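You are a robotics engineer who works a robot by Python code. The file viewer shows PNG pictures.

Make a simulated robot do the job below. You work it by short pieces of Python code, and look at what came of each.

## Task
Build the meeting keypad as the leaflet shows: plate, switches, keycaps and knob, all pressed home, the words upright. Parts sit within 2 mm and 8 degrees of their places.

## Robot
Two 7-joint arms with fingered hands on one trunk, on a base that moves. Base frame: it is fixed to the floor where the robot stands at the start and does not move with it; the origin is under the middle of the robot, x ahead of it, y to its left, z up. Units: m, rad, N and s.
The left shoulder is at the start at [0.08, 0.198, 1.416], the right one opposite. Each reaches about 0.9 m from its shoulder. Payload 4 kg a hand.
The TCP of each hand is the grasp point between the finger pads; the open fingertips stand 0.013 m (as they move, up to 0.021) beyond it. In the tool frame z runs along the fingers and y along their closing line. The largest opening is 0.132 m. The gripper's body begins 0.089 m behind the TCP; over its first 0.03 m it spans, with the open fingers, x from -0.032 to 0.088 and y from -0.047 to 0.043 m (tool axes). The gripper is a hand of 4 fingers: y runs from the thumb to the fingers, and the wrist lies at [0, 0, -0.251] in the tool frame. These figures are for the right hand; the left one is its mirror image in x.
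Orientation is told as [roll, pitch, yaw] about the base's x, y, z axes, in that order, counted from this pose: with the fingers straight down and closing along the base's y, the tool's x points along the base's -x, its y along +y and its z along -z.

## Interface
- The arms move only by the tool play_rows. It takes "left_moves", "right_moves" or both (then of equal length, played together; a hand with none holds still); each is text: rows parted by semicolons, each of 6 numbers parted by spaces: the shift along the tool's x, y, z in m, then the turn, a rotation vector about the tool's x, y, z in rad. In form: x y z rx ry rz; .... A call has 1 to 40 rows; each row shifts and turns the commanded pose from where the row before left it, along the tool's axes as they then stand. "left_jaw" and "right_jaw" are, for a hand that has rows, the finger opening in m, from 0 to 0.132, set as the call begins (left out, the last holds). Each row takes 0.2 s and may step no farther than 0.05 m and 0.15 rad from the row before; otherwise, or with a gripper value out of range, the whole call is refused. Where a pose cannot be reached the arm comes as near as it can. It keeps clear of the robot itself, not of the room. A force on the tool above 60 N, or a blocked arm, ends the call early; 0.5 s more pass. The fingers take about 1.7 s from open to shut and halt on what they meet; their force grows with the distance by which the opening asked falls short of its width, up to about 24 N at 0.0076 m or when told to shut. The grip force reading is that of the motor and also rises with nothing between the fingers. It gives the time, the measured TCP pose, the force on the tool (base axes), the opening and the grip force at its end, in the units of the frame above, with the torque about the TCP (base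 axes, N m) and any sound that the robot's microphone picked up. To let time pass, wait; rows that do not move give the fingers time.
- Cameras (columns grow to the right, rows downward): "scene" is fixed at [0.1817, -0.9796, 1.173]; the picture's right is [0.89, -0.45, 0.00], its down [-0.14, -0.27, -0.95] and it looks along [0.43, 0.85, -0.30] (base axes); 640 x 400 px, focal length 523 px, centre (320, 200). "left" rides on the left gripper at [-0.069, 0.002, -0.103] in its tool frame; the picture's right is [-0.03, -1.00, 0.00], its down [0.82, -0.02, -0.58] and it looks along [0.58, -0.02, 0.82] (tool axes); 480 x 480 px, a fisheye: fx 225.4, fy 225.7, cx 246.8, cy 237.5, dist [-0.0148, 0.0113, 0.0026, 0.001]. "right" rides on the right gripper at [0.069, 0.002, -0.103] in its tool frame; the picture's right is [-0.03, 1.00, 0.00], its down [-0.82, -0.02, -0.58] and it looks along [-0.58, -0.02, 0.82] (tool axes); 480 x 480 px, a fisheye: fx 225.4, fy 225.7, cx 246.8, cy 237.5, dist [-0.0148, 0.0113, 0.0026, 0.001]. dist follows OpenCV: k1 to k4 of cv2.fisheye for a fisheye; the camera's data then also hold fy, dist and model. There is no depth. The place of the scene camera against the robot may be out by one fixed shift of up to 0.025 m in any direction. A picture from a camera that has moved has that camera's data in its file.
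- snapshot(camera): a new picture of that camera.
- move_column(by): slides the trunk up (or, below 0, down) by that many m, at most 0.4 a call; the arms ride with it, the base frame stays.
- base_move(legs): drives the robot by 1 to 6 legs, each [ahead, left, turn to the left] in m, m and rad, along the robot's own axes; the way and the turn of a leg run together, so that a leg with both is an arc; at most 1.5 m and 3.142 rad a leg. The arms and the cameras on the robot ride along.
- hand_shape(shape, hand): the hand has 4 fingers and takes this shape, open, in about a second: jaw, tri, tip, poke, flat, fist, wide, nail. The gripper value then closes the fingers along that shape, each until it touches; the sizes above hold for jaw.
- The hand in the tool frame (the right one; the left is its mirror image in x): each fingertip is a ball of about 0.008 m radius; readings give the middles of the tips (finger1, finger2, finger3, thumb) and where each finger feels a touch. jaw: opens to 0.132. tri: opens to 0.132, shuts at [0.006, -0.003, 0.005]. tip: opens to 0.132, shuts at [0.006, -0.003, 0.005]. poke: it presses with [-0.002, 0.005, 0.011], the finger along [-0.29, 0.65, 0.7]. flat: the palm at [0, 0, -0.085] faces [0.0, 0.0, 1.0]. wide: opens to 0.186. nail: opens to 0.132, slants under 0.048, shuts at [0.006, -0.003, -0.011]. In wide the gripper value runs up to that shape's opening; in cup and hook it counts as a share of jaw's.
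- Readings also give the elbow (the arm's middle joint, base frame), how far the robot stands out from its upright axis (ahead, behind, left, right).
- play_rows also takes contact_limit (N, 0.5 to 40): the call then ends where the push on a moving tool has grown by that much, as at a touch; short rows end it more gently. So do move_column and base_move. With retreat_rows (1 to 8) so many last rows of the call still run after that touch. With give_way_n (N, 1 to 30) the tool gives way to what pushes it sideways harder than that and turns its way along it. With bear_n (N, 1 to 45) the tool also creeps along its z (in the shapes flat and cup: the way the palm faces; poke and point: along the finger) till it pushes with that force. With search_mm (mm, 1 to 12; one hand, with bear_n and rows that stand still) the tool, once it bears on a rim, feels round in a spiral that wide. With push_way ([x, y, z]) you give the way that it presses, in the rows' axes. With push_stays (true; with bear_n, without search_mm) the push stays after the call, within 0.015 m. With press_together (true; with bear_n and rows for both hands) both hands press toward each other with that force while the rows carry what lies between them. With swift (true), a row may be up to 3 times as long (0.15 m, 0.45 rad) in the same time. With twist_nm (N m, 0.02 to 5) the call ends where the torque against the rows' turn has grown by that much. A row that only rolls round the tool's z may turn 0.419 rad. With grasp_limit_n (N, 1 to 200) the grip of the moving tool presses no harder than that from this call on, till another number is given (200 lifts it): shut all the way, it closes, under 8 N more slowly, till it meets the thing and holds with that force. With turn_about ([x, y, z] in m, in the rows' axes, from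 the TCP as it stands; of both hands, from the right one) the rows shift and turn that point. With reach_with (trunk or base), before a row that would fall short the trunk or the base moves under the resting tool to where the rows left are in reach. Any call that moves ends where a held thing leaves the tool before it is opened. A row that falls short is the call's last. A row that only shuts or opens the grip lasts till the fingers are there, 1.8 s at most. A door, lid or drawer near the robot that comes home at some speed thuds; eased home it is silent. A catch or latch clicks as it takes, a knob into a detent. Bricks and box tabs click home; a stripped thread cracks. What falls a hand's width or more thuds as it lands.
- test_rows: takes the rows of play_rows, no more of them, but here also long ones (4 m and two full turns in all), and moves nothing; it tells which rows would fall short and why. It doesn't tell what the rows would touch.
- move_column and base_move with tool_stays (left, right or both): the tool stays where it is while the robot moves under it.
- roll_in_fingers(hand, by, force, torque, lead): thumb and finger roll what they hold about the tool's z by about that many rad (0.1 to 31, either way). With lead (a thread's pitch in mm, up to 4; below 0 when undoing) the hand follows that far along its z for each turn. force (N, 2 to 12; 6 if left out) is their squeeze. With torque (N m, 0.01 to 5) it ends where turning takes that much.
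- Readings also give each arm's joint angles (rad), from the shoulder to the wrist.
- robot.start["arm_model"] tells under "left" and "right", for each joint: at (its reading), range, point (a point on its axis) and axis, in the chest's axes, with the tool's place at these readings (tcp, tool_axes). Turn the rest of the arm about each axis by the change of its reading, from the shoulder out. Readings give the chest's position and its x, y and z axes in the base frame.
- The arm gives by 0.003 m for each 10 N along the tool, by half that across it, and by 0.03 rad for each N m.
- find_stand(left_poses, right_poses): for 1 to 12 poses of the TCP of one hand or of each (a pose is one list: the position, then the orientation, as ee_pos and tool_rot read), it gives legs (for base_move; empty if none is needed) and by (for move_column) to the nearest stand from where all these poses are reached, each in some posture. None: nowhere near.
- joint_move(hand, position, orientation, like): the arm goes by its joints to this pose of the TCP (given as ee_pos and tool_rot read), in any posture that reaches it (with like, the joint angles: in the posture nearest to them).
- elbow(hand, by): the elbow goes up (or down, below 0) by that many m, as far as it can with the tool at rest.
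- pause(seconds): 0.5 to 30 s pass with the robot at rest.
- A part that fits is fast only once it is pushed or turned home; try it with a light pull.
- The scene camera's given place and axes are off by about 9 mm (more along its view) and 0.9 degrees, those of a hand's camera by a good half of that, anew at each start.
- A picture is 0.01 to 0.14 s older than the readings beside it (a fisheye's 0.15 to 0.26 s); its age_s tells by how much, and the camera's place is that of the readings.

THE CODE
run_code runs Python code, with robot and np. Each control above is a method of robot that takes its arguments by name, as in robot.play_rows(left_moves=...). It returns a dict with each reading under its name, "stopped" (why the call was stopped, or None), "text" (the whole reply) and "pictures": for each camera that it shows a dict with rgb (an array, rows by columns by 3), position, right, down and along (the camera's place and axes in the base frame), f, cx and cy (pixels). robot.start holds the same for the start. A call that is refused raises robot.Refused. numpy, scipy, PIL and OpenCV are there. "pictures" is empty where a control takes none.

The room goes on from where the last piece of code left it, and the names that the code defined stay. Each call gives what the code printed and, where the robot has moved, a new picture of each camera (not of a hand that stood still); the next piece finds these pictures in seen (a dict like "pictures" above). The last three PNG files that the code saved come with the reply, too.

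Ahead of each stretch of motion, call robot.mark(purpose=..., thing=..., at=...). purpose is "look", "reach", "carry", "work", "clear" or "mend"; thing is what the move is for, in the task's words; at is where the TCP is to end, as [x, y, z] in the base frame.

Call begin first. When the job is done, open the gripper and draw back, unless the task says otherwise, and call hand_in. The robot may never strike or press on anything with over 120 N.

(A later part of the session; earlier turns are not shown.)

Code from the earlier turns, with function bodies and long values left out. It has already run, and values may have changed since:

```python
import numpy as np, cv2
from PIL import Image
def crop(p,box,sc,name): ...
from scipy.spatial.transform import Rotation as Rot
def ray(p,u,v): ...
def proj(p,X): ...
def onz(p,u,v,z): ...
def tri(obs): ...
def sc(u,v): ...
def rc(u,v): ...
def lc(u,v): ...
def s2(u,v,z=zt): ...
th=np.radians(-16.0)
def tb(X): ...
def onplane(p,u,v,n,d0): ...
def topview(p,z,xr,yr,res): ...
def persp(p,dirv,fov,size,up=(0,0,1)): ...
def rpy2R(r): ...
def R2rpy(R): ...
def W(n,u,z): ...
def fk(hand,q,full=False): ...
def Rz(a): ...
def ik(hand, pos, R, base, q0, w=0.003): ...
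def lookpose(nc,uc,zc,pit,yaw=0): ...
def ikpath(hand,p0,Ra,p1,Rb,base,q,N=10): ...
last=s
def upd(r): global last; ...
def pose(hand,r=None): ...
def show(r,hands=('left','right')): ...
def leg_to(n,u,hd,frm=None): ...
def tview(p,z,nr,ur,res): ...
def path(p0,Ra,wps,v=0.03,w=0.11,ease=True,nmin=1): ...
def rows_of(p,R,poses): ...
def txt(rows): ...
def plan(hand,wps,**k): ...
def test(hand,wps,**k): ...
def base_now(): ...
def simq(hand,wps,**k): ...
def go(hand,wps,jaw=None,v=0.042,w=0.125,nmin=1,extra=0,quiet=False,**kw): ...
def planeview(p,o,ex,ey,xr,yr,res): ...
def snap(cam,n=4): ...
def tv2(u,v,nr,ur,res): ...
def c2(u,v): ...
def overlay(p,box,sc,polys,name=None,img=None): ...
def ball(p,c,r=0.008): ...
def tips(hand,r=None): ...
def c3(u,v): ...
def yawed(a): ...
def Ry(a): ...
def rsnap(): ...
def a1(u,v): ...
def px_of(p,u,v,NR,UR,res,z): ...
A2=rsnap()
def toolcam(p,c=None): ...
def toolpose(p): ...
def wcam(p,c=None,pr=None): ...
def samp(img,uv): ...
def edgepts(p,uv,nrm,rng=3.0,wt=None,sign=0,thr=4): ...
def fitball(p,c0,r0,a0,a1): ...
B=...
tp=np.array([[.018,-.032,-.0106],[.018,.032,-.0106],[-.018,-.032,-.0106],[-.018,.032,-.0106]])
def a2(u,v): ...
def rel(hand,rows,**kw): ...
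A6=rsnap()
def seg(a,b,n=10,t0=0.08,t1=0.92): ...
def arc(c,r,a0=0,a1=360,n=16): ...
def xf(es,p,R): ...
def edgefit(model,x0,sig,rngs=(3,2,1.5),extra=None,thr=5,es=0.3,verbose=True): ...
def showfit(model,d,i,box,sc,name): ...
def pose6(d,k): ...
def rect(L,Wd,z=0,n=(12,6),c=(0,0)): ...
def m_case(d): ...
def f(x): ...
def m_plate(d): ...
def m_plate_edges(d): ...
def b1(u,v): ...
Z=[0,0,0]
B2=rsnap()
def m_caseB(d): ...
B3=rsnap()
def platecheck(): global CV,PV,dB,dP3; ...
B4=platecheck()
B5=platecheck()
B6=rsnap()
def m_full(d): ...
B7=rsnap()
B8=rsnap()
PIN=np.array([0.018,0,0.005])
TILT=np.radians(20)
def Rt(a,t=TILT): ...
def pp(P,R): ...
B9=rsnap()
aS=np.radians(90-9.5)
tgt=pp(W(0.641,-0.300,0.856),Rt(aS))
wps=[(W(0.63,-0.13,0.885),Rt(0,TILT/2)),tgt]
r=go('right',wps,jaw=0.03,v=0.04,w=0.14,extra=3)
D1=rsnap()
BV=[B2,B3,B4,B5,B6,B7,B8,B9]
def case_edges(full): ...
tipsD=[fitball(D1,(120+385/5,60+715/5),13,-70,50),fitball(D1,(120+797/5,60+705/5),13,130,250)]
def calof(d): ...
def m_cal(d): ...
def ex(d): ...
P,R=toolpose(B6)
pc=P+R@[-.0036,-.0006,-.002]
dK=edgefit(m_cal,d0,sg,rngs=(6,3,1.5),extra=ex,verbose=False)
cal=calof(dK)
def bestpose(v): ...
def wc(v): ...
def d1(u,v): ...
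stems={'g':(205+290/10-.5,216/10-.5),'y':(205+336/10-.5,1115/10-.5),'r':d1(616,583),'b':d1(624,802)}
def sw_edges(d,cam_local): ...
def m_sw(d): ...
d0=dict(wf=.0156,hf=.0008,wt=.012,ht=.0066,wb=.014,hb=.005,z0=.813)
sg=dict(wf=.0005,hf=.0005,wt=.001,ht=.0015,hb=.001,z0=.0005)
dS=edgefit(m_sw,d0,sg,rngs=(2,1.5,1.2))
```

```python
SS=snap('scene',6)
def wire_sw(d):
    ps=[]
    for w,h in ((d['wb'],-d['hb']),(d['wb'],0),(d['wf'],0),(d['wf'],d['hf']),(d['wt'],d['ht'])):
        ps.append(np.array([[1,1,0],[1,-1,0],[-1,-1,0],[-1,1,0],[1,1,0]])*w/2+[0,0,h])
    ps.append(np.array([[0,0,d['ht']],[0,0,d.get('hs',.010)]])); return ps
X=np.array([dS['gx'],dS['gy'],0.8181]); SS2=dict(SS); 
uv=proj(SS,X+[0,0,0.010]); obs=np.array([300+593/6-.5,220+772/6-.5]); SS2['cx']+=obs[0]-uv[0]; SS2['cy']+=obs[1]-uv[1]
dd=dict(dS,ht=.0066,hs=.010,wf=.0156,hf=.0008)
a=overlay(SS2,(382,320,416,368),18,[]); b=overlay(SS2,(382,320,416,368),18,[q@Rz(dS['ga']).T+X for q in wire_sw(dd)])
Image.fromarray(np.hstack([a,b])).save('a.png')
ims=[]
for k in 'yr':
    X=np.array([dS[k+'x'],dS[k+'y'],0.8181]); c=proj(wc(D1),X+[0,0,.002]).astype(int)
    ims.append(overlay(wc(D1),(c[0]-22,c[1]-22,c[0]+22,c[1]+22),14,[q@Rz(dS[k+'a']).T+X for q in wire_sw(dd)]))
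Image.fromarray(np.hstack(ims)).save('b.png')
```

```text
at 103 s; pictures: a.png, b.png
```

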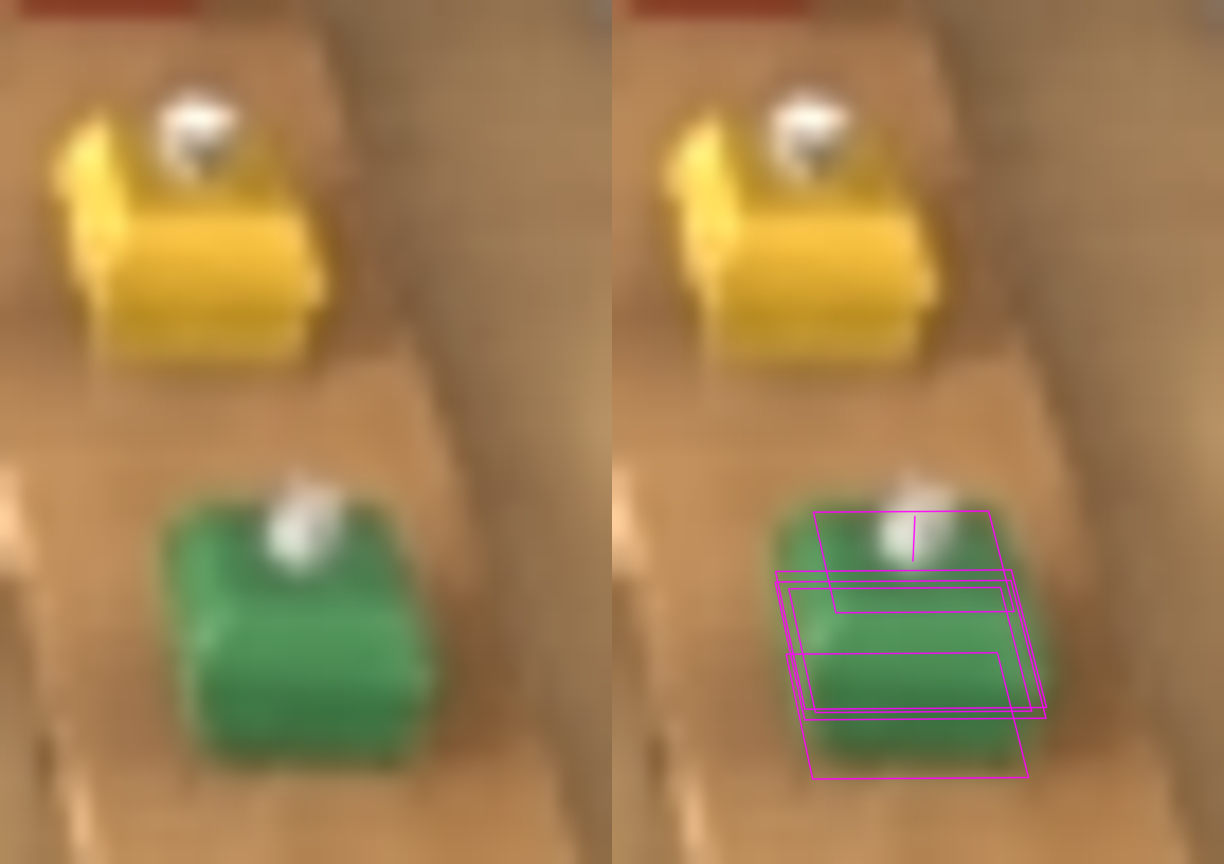

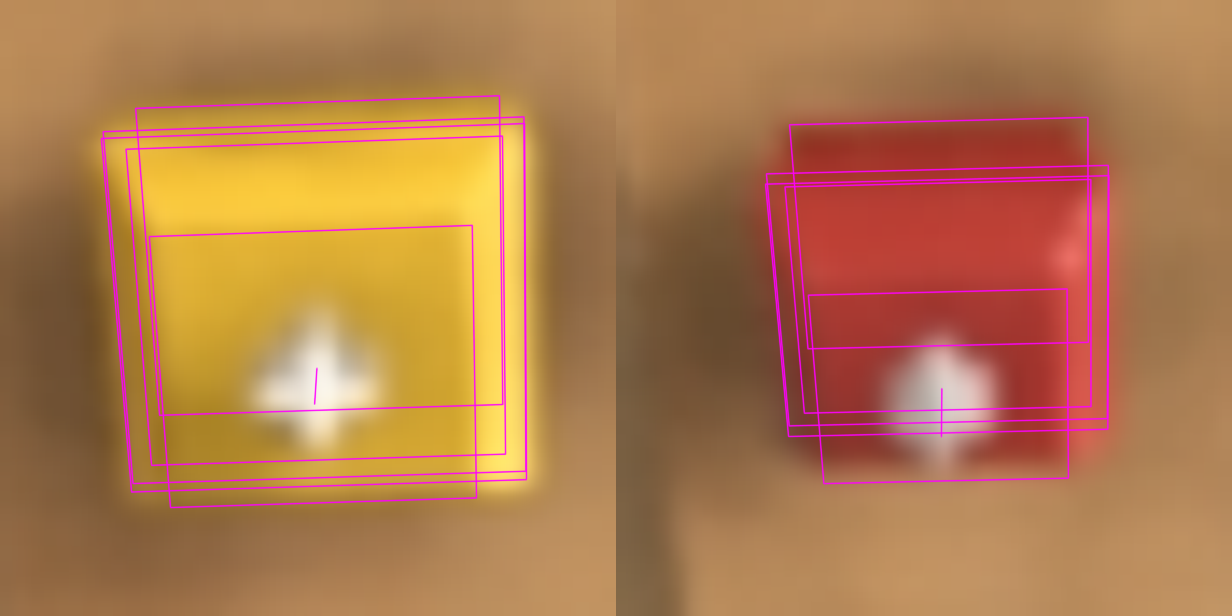

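```python
for z in (.822,.826,.830): print('knob',tb(onz(wc(D1),*d1(238,605),z)),np.linalg.norm(onz(wc(D1),*d1(153,600),z)-onz(wc(D1),*d1(325,615),z)))
print('knuckle',onplane(toolcam(D1),*d1(240,760),np.array([1.,0,0]),0.026),onplane(toolcam(D1),*d1(985,715),np.array([1.,0,0]),0.026))
def cur(v=None):
    if v is None:
        p=robot.snapshot(camera='right')['pictures']['right']; P,R=toolpose(p); P2,R2=pose('right')
    else: P,R=toolpose(v); P2,R2=v['tcp'],v['R']
    return (P+P2)/2,Rot.from_matrix([R,R2]).mean().as_matrix()
def mv(wps,jaw=None,v=0.042,w=0.13,extra=3,nmin=1,frm=None,**kw):
    p,R=frm or cur(); rows=rows_of(p,R,path(p,R,wps,v=v,w=w,nmin=nmin))+[np.zeros(6)]*extra
    assert len(rows)<=40,len(rows)
    a={'right_moves':txt(rows)}
    if jaw is not None: a['right_jaw']=jaw
    r=upd(robot.play_rows(**a,**kw)); brief(r); return r
def brief(r):
    P,R=cur(); print('t',r['time'],'pinch',tb(P+R@PIN),'rot',r['right_tool_rot'],'F',r['right_force'],'mean',r.get('right_mean force'),'w',r['right_width'],'g',r['right_finger_force'],'q7',r['right_joint angles'][6])
    known=('time:','left_','right_','trunk travel','robot x','stands out','chest','stops so far','right joints allow','left joints allow')
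    for l in r['text'].split('\n'):
        if not l.startswith(known) or l.startswith('right_touch'): print('  |',l)
def rr(rows,**kw):
    r=upd(robot.play_rows(right_moves=txt([np.r_[x,np.zeros(6-len(x))] for x in rows]),**kw)); brief(r); return r
def swpos(k): return np.array([dS[k+'x'],dS[k+'y'],0.8181])
aS=np.radians(80.2)
r=mv([pp(swpos('r')+[0,0,0.018],Rt(aS)),pp(swpos('r')+[0,0,0.0052],Rt(aS))],jaw=0.024,v=0.012)
D2=rsnap(); crop(D2,(150,120,330,300),7,'a.png')
```

```text
knob [ 0.6911 -0.2978  0.822 ] 0.02516152285125735
knob [ 0.6885 -0.3009  0.826 ] 0.024277117118903613
knob [ 0.686 -0.304  0.83 ] 0.023392711386549893
knuckle [ 0.026  -0.0302 -0.0172] [ 0.026   0.0373 -0.0123]
t 104.7 pinch [ 0.6393 -0.2924  0.8225] rot [-0.001, -0.351, 1.12] F [0.2, 0.3, -0.1] mean [0.06, 0.45, 0.19] w 0.0244 g 0.1 q7 -0.894
at 105 s; pictures: scene, right, a.png
```

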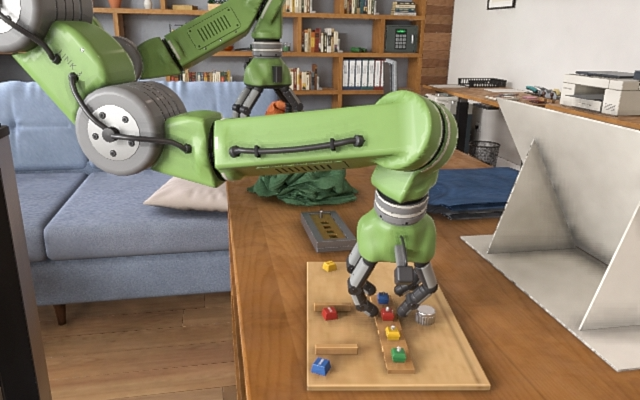

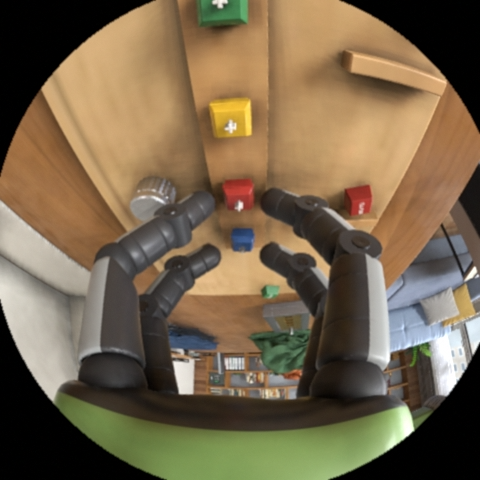

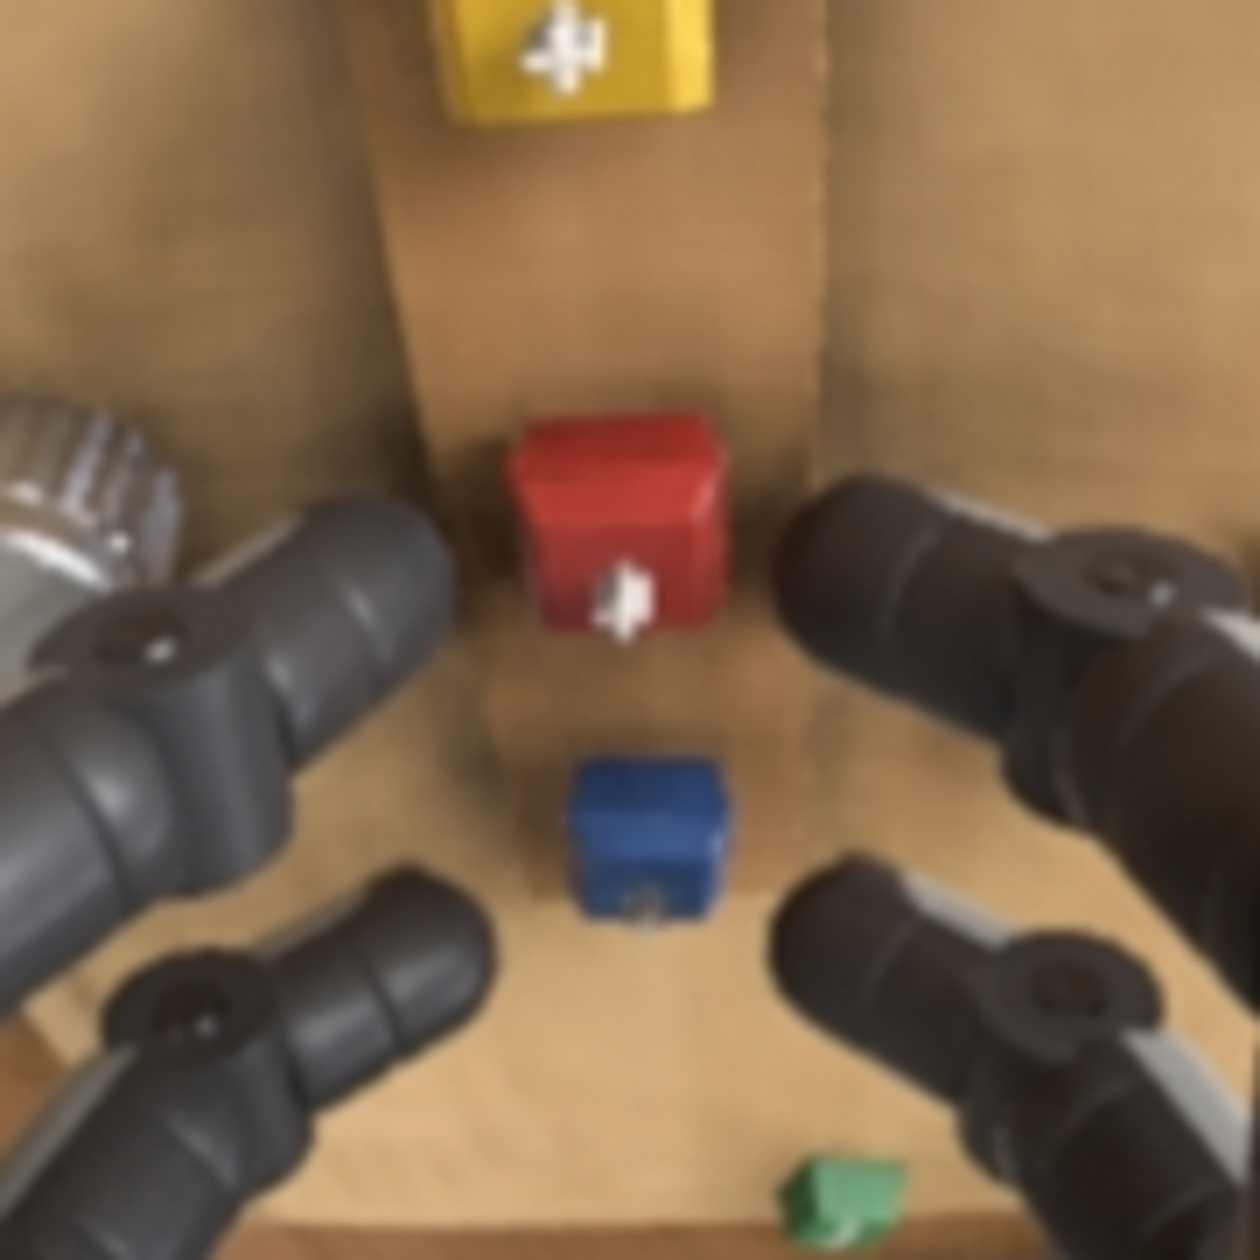

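```python
def noisy(v,d,tag):
    P,R=cur(v); P=P+[d[tag+str(j)] for j in range(3)]; R=Rot.from_rotvec([d[tag+str(j)] for j in range(3,6)]).as_matrix()@R; return P,R
def addnoise(d,sg,tag,sp=.0005,sr=.0015):
    for j in range(6): d[tag+str(j)]=0.; sg[tag+str(j)]=sp if j<3 else sr
def m_sw2(d):
    out=[]
    for v,tag,lst in ((D1,'u',zip('gyrb',('top','steep','obl','obl'))),(D2,'v',zip('yrb',('steep','obl','obl')))):
        es=[]
        for k,vw in lst: es+=xf(sw_edges(d,vw),np.array([d[k+'x'],d[k+'y'],d['z0']+d['hb']]),Rz(d[k+'a']))
        out.append((wcam(v,None,noisy(v,d,tag)),es))
    return out
d0=dict(dS); sg=dict(wf=.0005,hf=.0005,wt=.001,ht=.0015,hb=.0005,z0=.001)
for k in 'gyrb': sg.update({k+'x':.003,k+'y':.003,k+'a':.05})
addnoise(d0,sg,'u'); addnoise(d0,sg,'v')
dS=edgefit(m_sw2,d0,sg,rngs=(2.5,1.5,1.2))
P,R=noisy(D2,dS,'v'); X=np.array([dS['rx'],dS['ry'],dS['z0']+dS['hb']])
print('switch minus pinch, level axes (ahead, left, up) mm',Rz(th+aS).T@(X-P-R@PIN)*1e3, 'yaw',np.degrees(dS['ra']-th-aS))
im=showfit(m_sw2,dS,1,(190,90,290,270),7,'a.png')
overlay(wcam(D2,None,(P,R)),(170,170,310,290),7,[ball(wcam(D2,None,(P,R)),P+R@np.array([sx*.018,sy*.0202,.005])) for sx in (-1,1) for sy in (-1,1)],'b.png'); print(D2['tips'])
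```

```text
n 165 of 176 rms px 0.20 wf=16.02(0.15) hf=0.97(0.44) wt=11.56(0.10) ht=5.86(0.43) hb=5.07(0.42) z0=812.67(0.82) gx=494.11(0.37) gy=-540.81(0.36) ga=1110.55(6.99) yx=514.13(0.39) yy=-498.85(0.43) ya=1129.39(6.38) rx=533.40(0.47) ry=-457.01(0.66) ra=1125.34(8.36) bx=552.83(0.58) by=-416.49(0.94) ba=1038.81(11.32) u0=-0.07(0.35) u1=-0.19(0.35) u2=-0.27(0.40) u3=-0.13(1.38) u4=0.09(1.46) u5=-0.38(1.23) v0=0.08(0.35) v1=0.21(0.35) v2=0.39(0.35) v3=0.87(1.38) v4=-0.23(1.46) v5=0.38(1.23)
switch minus pinch, level axes (ahead, left, up) mm [-0.1976  0.6295 -5.0958] yaw 0.2774422126966888
[[ 0.0181  0.0206  0.0053]
 [-0.018   0.0189  0.0051]
 [-0.017  -0.0193  0.0049]
 [ 0.0182 -0.0199  0.0047]]
at 105 s; pictures: a.png, b.png
```

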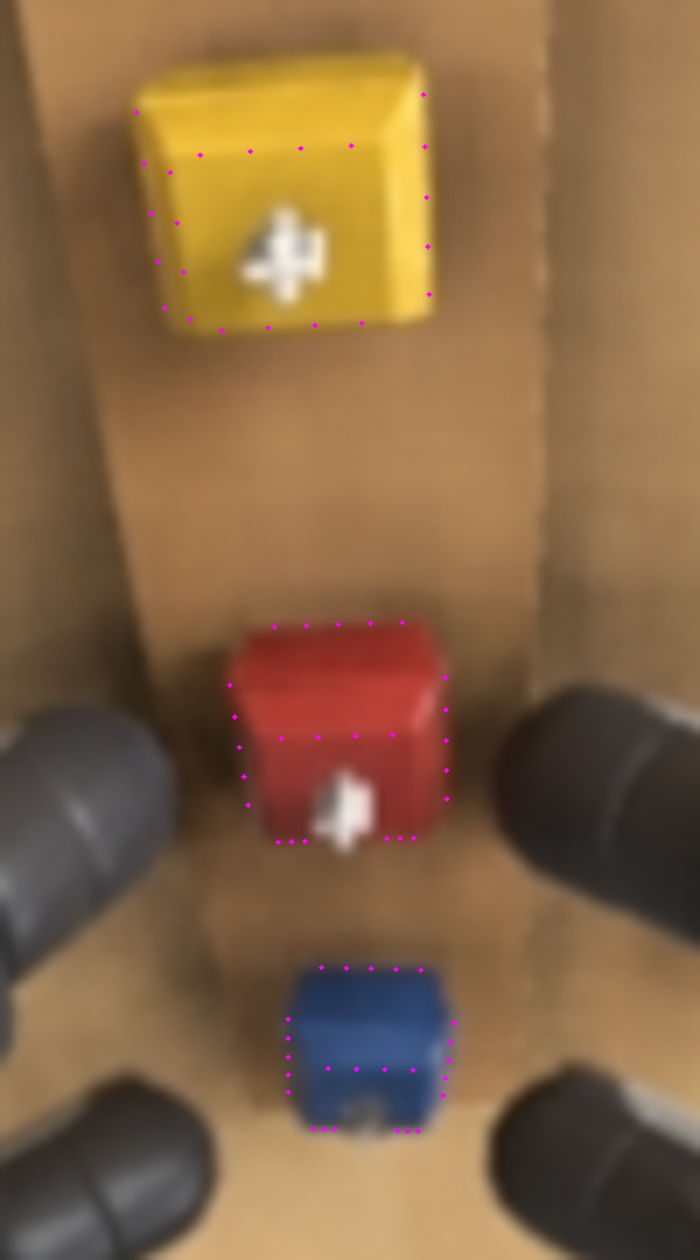

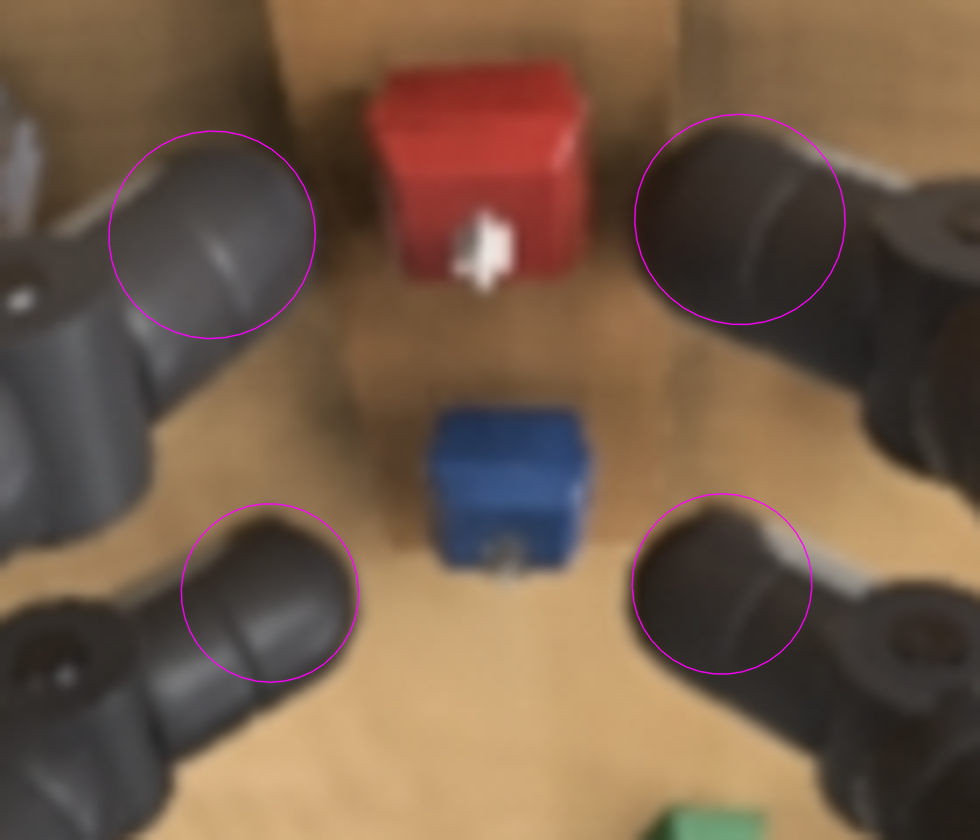

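```python
def lv(d,R=None):
    """level shift (ahead,left,up along the hand's heading) as a row in tool axes"""
    R=cur()[1] if R is None else R
    left=R[:,1]*[1,1,0]; left/=np.linalg.norm(left); ah=np.cross(left,[0,0,1])
    return R.T@(d[0]*ah+d[1]*left+d[2]*np.array([0,0,1.]))
r=rr([lv([0,0.0005,0]),Z,Z,Z],right_jaw=0.004,grasp_limit_n=8); print(r['right_fingertips'])
D3=rsnap()
robot.mark(purpose='carry',thing='red switch',at=list(map(float,W(0.62,-0.005,0.835))))
r=rr([lv([0,0,0.003]),lv([0,0,0.006]),lv([0,0,0.008]),lv([0,0,0.005]),Z,Z,Z]); print(r['right_fingertips'])
D4=rsnap()
Image.fromarray(np.hstack([overlay(v,(195,130,285,260),7,[]) for v in (D3,D4)])).save('a.png')
crop(snap('scene',6),(360,275,420,335),16,'b.png')
```

```text
t 106.5 pinch [ 0.6378 -0.2907  0.8227] rot [0.001, -0.351, 1.12] F [-0.4, 0.8, 0.3] mean [0.0, 0.53, 1.33] w 0.012 g 8.6 q7 -0.894
  | right_touch: [[0.021, 0.014, 0.014], -, -, [0.0227, -0.0145, 0.0117]]
[[0.018, 0.0163, 0.0048], [-0.0183, 0.0065, 0.0018], [-0.0188, -0.0069, 0.0017], [0.0176, -0.0144, 0.0053]]
t 108.2 pinch [ 0.6412 -0.2922  0.8446] rot [0.0, -0.35, 1.121] F [-0.5, -0.1, -0.2] mean [-0.04, 0.0, 0.62] w 0.0059 g 8.4 q7 -0.927
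  | stopped in row 7 (right hand): the held thing left the tool; the commanded pose is now the measured one
[[0.0184, 0.0059, 0.0032], [-0.0183, 0.0064, 0.0043], [-0.0188, -0.0075, 0.0037], [0.0182, -0.0079, 0.0041]]
at 108 s; pictures: scene, right, a.png, b.png
```

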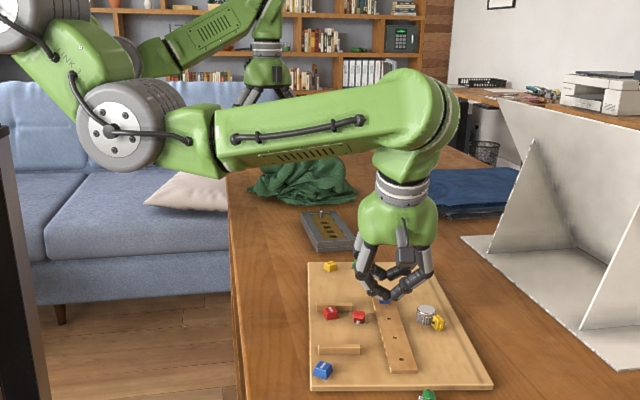

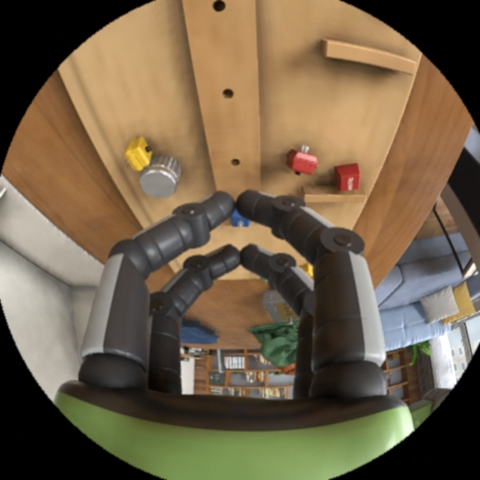

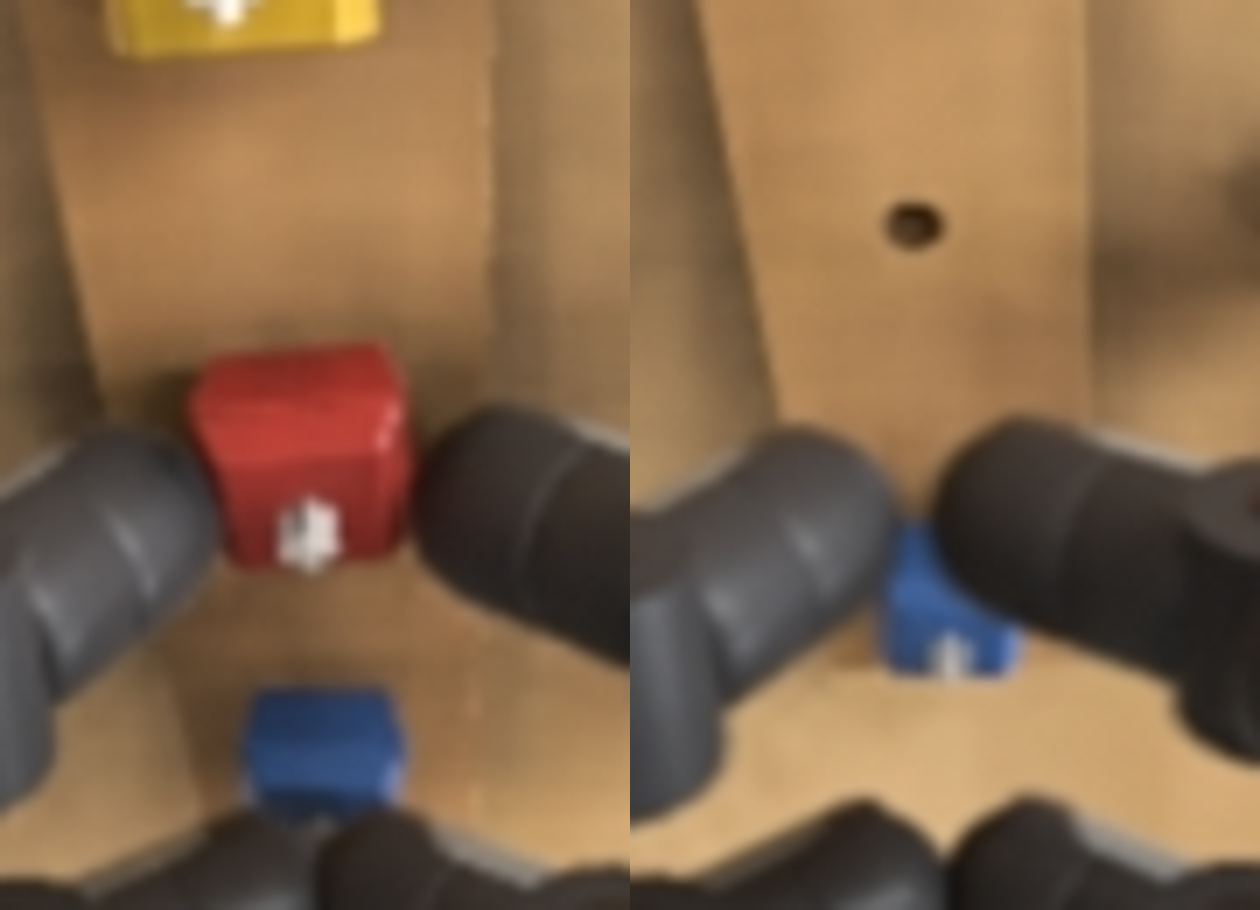

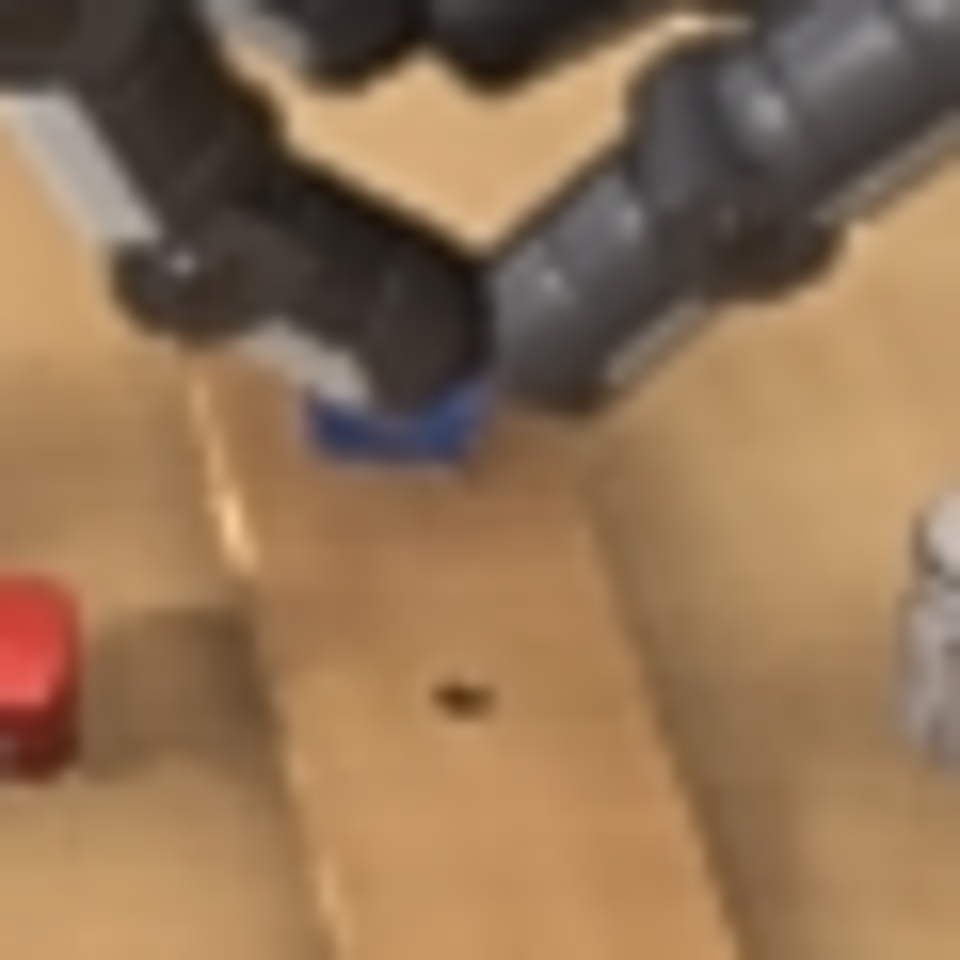

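```python
print(last['text'])
r=upd(robot.pause(seconds=1.0)); brief(r)
D5=rsnap(); SS=snap('scene',6)
crop(SS,(295,240,505,400),6,'a.png'); crop(D5,(100,0,400,260),4,'b.png')
Image.fromarray(np.hstack([overlay(D5,(115,125,185,205),9,[]),overlay(D5,(280,130,365,210),9,[])])).save('c.png')
```

```text
time: 108.2
left_ee_pos: [0.5668, 0.0559, 0.9701]
left_tool_rot: [-0.001, -0.003, 1.692]
left_force: [0.2, -0.3, -0.3]
left_mean force: [0.74, 0.28, 0.06]
left_wrist_torque: [-0.01, 0.01, 0.04]
left_width: 0.0992
left_finger_force: 0.0
left_shape: jaw
left_fingertips: [[-0.0182, 0.0579, 0.0064], [0.0184, 0.0576, 0.006], [0.0183, -0.0576, 0.0052], [-0.0184, -0.0575, 0.0049]]
left_joint angles: [0.075, -0.607, 1.246, 1.428, 1.826, 2.88, -1.004]
left_elbow: [0.2801, 0.1102, 1.1071]
right_ee_pos: [0.5414, -0.443, 0.8552]
right_tool_rot: [0.0, -0.35, 1.121]
right_force: [-0.5, -0.1, -0.2]
right_mean force: [-0.04, 0.0, 0.62]
right_wrist_torque: [-0.02, 0.01, 0.01]
right_width: 0.0059
right_finger_force: 8.4
right_shape: tip
right_fingertips: [[0.0184, 0.0059, 0.0032], [-0.0183, 0.0064, 0.0043], [-0.0188, -0.0075, 0.0037], [0.0182, -0.0079, 0.0041]]
right_joint angles: [0.36, 0.075, 0.469, 1.222, 2.667, 2.285, -0.927]
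right_elbow: [0.2537, -0.3411, 1.0694]
right joints allow a turn about the tool's z of: [3.84, -2.094]
trunk travel left (down, up): [-0.77, 0.07]
robot x, y, heading: [0.1194, -0.0525, -0.265]
stands out: [0.559, 0.275, 0.312, 0.407]
chest position: [0.1241, -0.0528, 1.3602]
chest axes: [[0.965, -0.2624, -0.0017], [0.2624, 0.965, 0.0003], [0.0015, -0.0008, 1.0]]
stops so far: 1
stopped in row 7 (right hand): the held thing left the tool; the commanded pose is now the measured one
t 109.4 pinch [ 0.6412 -0.2921  0.8445] rot [0.002, -0.35, 1.121] F [-0.2, 1.2, 0.3] mean [0.16, -0.2, -0.01] w 0.0029 g 0.0 q7 -0.927
at 109 s; pictures: scene, a.png, b.png, c.png
```

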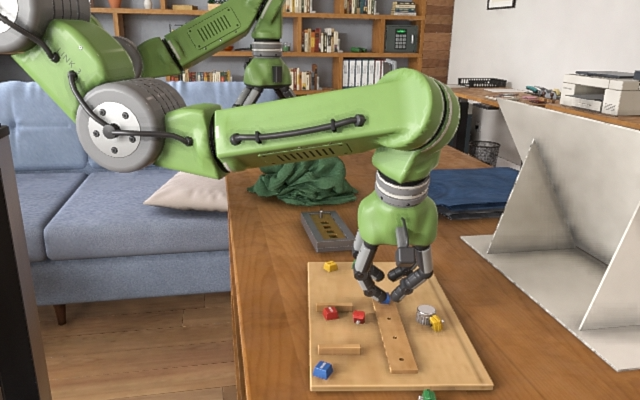

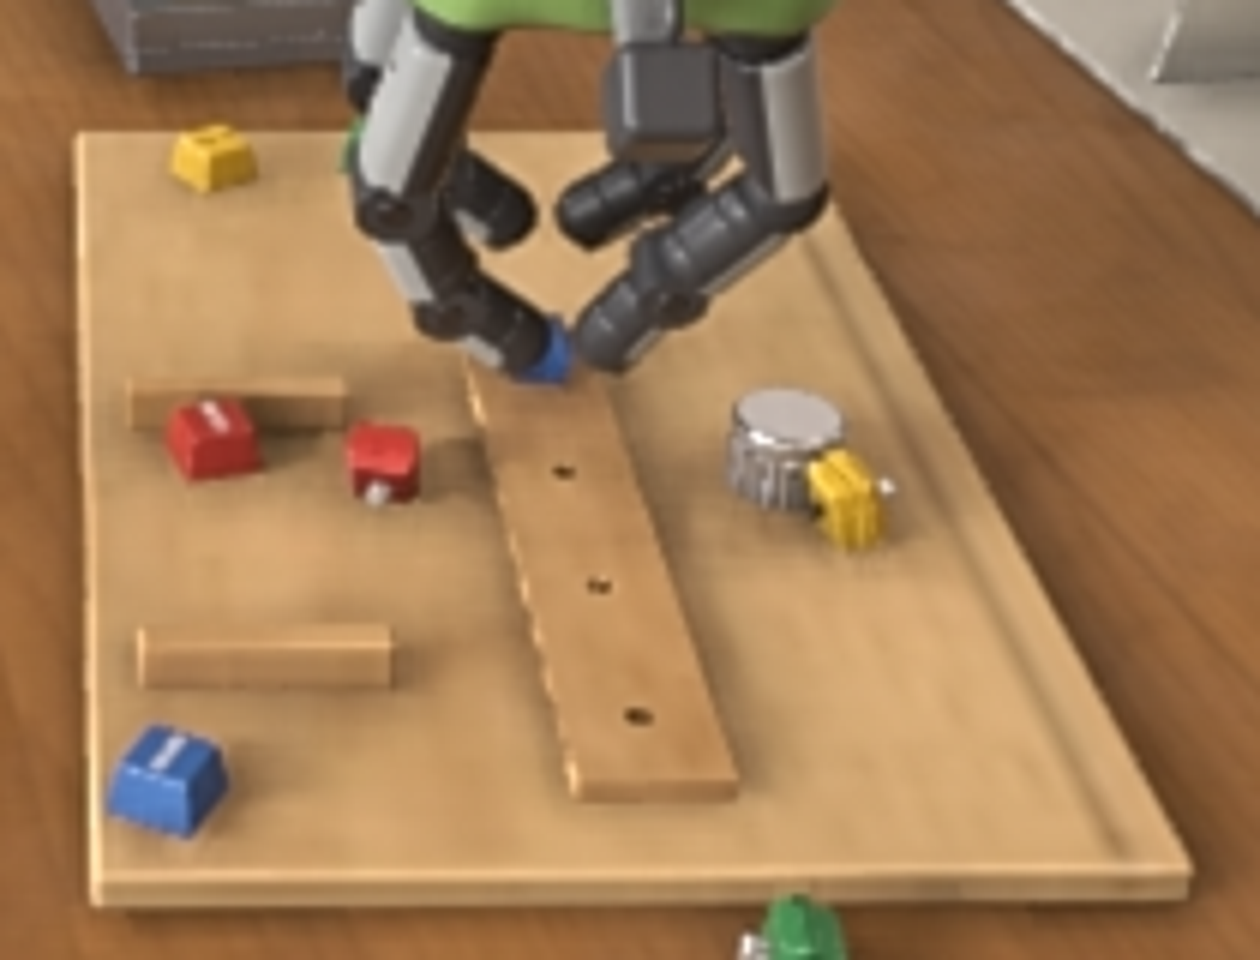

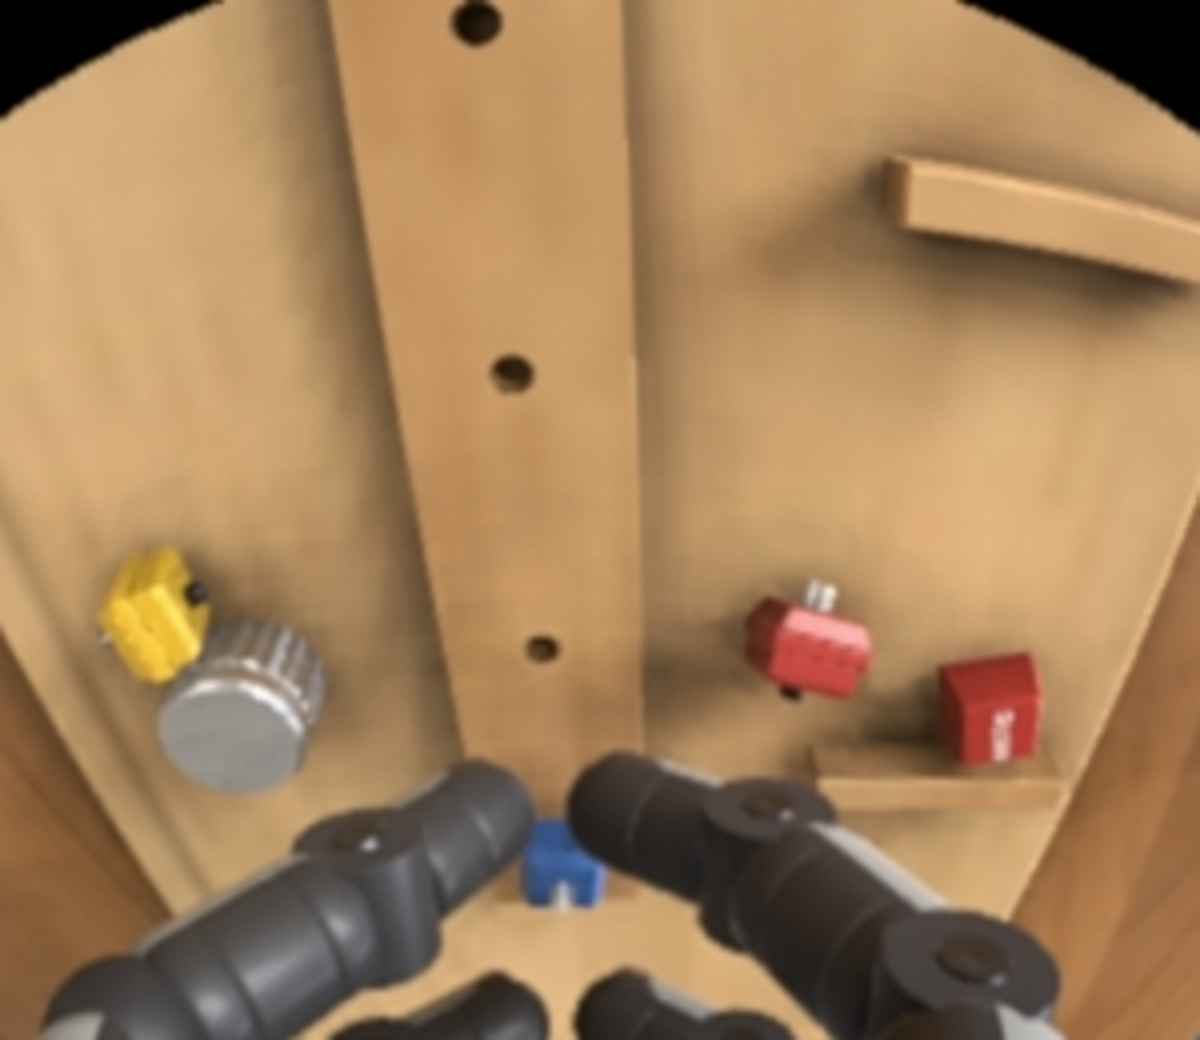

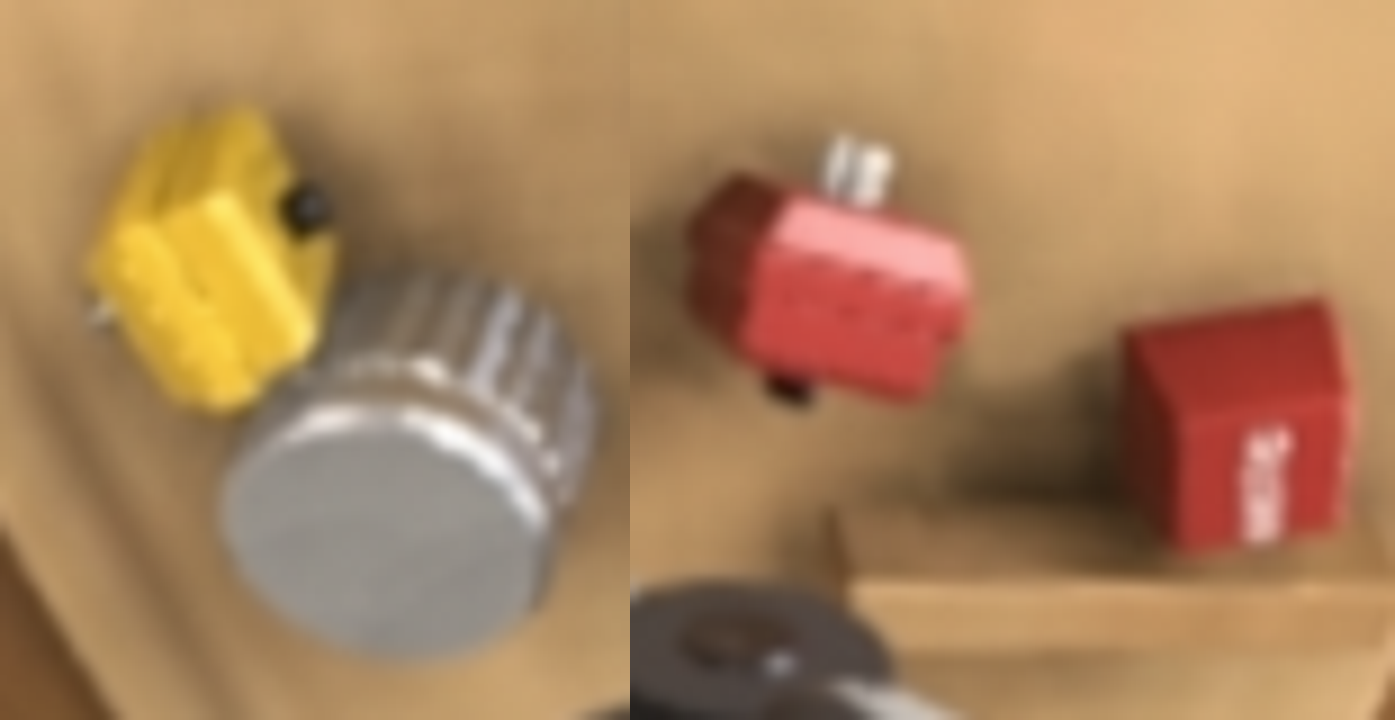

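```python
from scipy.ndimage import gaussian_filter, binary_dilation
from scipy.spatial import ConvexHull
def frustum(w0,w1,z0,z1,l0=None,l1=None,c=(0,0)):
    l0=w0 if l0 is None else l0; l1=w1 if l1 is None else l1; N=[[0,0,1],[0,0,-1]]; D=[z1,-z0]
    for ax,(a,b) in enumerate(((l0,l1),(w0,w1))):
        k=(a-b)/2/(z1-z0)
        for sg_ in (1,-1):
            n=[0,0,k]; n[ax]=sg_; N.append(n); D.append(a/2+k*z0+sg_*c[ax])
    return np.array(N,float),np.array(D),None
def prism(r,z0,z1,n=16,c=(0,0),groups=1):
    t=np.arange(n)*2*np.pi/n; N=np.vstack([[0,0,1],[0,0,-1],np.stack([np.cos(t),np.sin(t),0*t],1)])
    return N,np.r_[z1,-z0,r+np.cos(t)*c[0]+np.sin(t)*c[1]],np.r_[0,1,2+np.arange(n)*groups//n]
def rays(p,U,V):
    if p.get('model')=='fisheye':
        x=(U-p['cx'])/p['f']; y=(V-p['cy'])/p['fy']; rd=np.maximum(np.hypot(x,y),1e-9); t=rd.copy(); k=p['dist']
        for _ in range(8): t=rd/(1+k[0]*t**2+k[1]*t**4+k[2]*t**6+k[3]*t**8)
        sc=np.sin(t)/rd; return np.stack([x*sc,y*sc,np.cos(t)],-1)
    return np.stack([(U-p['cx'])/p['f'],(V-p['cy'])/p['f'],np.ones_like(U)],-1)
def cast(o,Dw,objs):
    best=np.full(len(Dw),np.inf,np.float32); ID=np.zeros(len(Dw),int); nid=1
    for bodies,P,R in objs:
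        ol=R.T@(o-P); dl=(Dw@R).astype(np.float32)
        for N,D,g in bodies:
            den=dl@N.T.astype(np.float32); num=(D-N@ol).astype(np.float32); den[den==0]=1e-9; t=num/den
            tin=np.where(den<0,t,-np.inf); tout=np.where(den>0,t,np.inf).min(1); j=tin.argmax(1); ti=tin.max(1)
            hit=(ti<tout)&(ti<best)&(ti>0); best[hit]=ti[hit]; ID[hit]=nid+(j[hit] if g is None else g[j[hit]]); nid+=len(D) if g is None else g.max()+1
    return ID,nid
class ROI:
    def __init__(s_,p,box,mask=None,ss=3,blur=.75,lw=.35):
        s_.box=box=[int(round(b)) for b in box]; s_.ss=ss; s_.blur=blur; s_.img=p['rgb'][box[1]:box[3],box[0]:box[2]].astype(float); h,w=s_.img.shape[:2]; s_.h,s_.w=h,w
        U,V=np.meshgrid(box[0]-.5+(np.arange(w*ss)+.5)/ss,box[1]-.5+(np.arange(h*ss)+.5)/ss); rg=np.random.RandomState(0)
        s_.d=rays(p,U+rg.uniform(-.5,.5,U.shape)/ss,V+rg.uniform(-.5,.5,U.shape)/ss).reshape(-1,3)
        s_.m=np.ones((h,w),bool) if mask is None else mask[box[1]:box[3],box[0]:box[2]]
        x,y=np.meshgrid(np.linspace(-1,1,w),np.linspace(-1,1,h)); s_.poly=[np.ones_like(x),x,y,x*x,x*y,y*y]
        c=gaussian_filter(s_.img,(2,2,0)); s_.cn=(c/np.linalg.norm(c,axis=-1,keepdims=True))[s_.m]; s_.lw=lw; s_.ao=None
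    def res(s_,cam,objs,keep=False):
        Rc=np.array([cam['right'],cam['down'],cam['along']]); ID,n=cast(cam['position'],s_.d@Rc,objs); ID=ID.reshape(s_.h,s_.ss,s_.w,s_.ss)
        ids=np.unique(ID); cov={i:gaussian_filter((ID==i).mean((1,3)),s_.blur,mode='nearest') for i in ids}; bg=cov.pop(0,np.zeros((s_.h,s_.w)))
        if s_.ao is None or keep: s_.ao=[gaussian_filter(1-bg,4)]
        A=np.stack([bg*q for q in s_.poly]+[bg*a*q for a in s_.ao for q in s_.poly[:3]]+list(cov.values()),-1); Am=A[s_.m]
        c=np.linalg.solve(Am.T@Am+1e-3*np.eye(Am.shape[1]),Am.T@s_.img[s_.m]); r=Am@c-s_.img[s_.m]
        if keep: s_.fit=A@c
        return (r-(1-s_.lw)*s_.cn*(r*s_.cn).sum(1,keepdims=True)).ravel()
def renderfit(model,x0,sig,step=None,iters=8,es=6.,verbose=True,extra=None):
    """model(d) -> [(roi,cam,objs)]"""
    ks=list(sig); xp=np.array([x0[k] for k in ks],float); x=xp.copy(); sg=np.array([sig[k] for k in ks])
    st=np.array([(step or {}).get(k,0.015 if sig[k]>=.015 else 0.00015) for k in ks])
    def D(x): d=dict(x0); d.update(zip(ks,x)); return d
    def F(x,keep=False): return np.concatenate([roi.res(c,o,keep) for roi,c,o in model(D(x))])/es
    def cost(r,x): return 4*np.log1p(r*r/4).sum()/6+(((x-xp)/sg)**2).sum()
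    for it in range(iters):
        r=F(x,True); J=np.stack([(F(x+np.eye(len(x))[i]*st[i])-F(x-np.eye(len(x))[i]*st[i]))/(2*st[i]) for i in range(len(x))],1)
        w=1/(1+r*r/4)/6; H=J.T@(J*w[:,None])+np.diag(1/sg**2); dx=-np.linalg.solve(H,J.T@(w*r)+(x-xp)/sg**2)
        cs=[(cost(F(x+a*dx),x+a*dx),a) for a in (0,.5,1,2,3.5)]; a=min(cs)[1]; x=x+a*dx
        if a==0 or np.max(np.abs(a*dx)/st)<.1: break
    r=F(x,True); sd=np.sqrt(np.diag(np.linalg.inv(H))); d=D(x)
    if verbose: print('it',it,'rms %.1f'%(es*r.std()),' '.join('%s=%.2f(%.2f)'%(k,x[i]*1e3,sd[i]*1e3) for i,k in enumerate(ks)))
    d['_cost']=cost(r,x); return d
def showrois(rois,name,H=330):
    rows=[[],[]]
    for roi in rois:
        sc=H/roi.h
        for j,im in enumerate((roi.img,roi.fit*np.where(roi.m,1,.4)[...,None])): rows[j].append(cv2.resize(np.clip(im,0,255).astype(np.uint8),(int(roi.w*sc),H),interpolation=cv2.INTER_CUBIC))
    Image.fromarray(np.vstack([np.hstack(r) for r in rows])).save(name)
G=dict(wb=.0138,wb0=.0136,hb=.005,wf=.0157,hf=.001,wh=.0155,wt=.0115,ht=.0058,hs=.0095,hp=.003)
def swbody(g):
    return [frustum(g['wb0'],g['wb'],-g['hb'],0),frustum(g['wf'],g['wf'],0,g['hf']),frustum(g['wh'],g['wt'],g['hf'],g['ht']),
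      frustum(.004,.004,g['ht'],g['hs'],.0013,.0013),frustum(.0013,.0013,g['ht'],g['hs'],.004,.004),prism(.002,-g['hb']-g['hp'],-g['hb'],8)]
def graymask(p,grow=2):
    im=gaussian_filter(p['rgb'].astype(float),(.7,.7,0)); sat=(im.max(-1)-im.min(-1))/np.maximum(im.max(-1),1)
    return ~binary_dilation((sat<.28)&(im.max(-1)<150),iterations=grow)
def lyingR(az,tilt): return Rz(th+az)@Rot.from_rotvec([0,tilt,0]).as_matrix()   # stem toward azimuth az (table frame), tilt from upright
c5=wcam(D5,None,cur(D5))
Xr=onz(c5,810/4+100,645/4,0.8165); Xy=onz(c5,155/4+100,612/4,0.8165); print(tb(Xr),tb(Xy))
print('stem r',tb(onz(c5,821/4+100,590/4,0.8135)),'post r',tb(onz(c5,790/4+100,693/4,0.818)),'stem y',tb(onz(c5,103/4+100,636/4,0.818)),'post y',tb(onz(c5,197/4+100,592/4,0.815)))
print('knob',tb(onz(c5,233/4+100,735/4,0.826)))
roiR=ROI(D5,(280,138,326,180),ss=4); mk=np.ones((480,480),bool); cv2.circle(mk.view(np.uint8),(158,183),21,0,-1); cv2.circle(mk.view(np.uint8),(165,171),17,0,-1); roiY=ROI(D5,(118,130,160,178),mk,ss=4)
def m_ly(roi,cam): return lambda d:[(roi,cam,[(swbody(d),np.array([d['x'],d['y'],d['z']]),lyingR(d['a'],d['t']))])]
fr=renderfit(m_ly(roiR,c5),dict(G,x=Xr[0],y=Xr[1],z=.8162,a=np.radians(-112),t=np.radians(108)),dict(x=.003,y=.003,z=.0004,a=.3,t=.3))
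fy=renderfit(m_ly(roiY,c5),dict(G,x=Xy[0],y=Xy[1],z=.8165,a=np.radians(20),t=np.radians(81)),dict(x=.003,y=.003,z=.0004,a=.3,t=.3))
for f_ in (fr,fy): print(tb([f_['x'],f_['y'],f_['z']]),np.degrees([f_['a'],f_['t']]))
showrois([roiR,roiY],'a.png')
```

```text
[ 0.6014 -0.2909  0.8165] [ 0.6969 -0.3208  0.8165]
stem r [ 0.5989 -0.2989  0.8135] post r [ 0.6051 -0.2829  0.818 ] stem y [ 0.7068 -0.3206  0.818 ] post y [ 0.6894 -0.321   0.815 ]
knob [ 0.69   -0.3006  0.826 ]
it 3 rms 6.1 x=498.26(0.05) y=-445.96(0.07) z=815.71(0.08) a=-1960.71(4.91) t=1988.54(4.16)
it 5 rms 4.8 x=581.31(0.18) y=-500.73(0.09) z=816.81(0.21) a=38.25(8.36) t=1382.50(9.11)
[ 0.6019 -0.2913  0.8157] [-112.3406  113.9348]
[ 0.6968 -0.3211  0.8168] [ 2.1914 79.2113]
at 109 s; pictures: a.png
```

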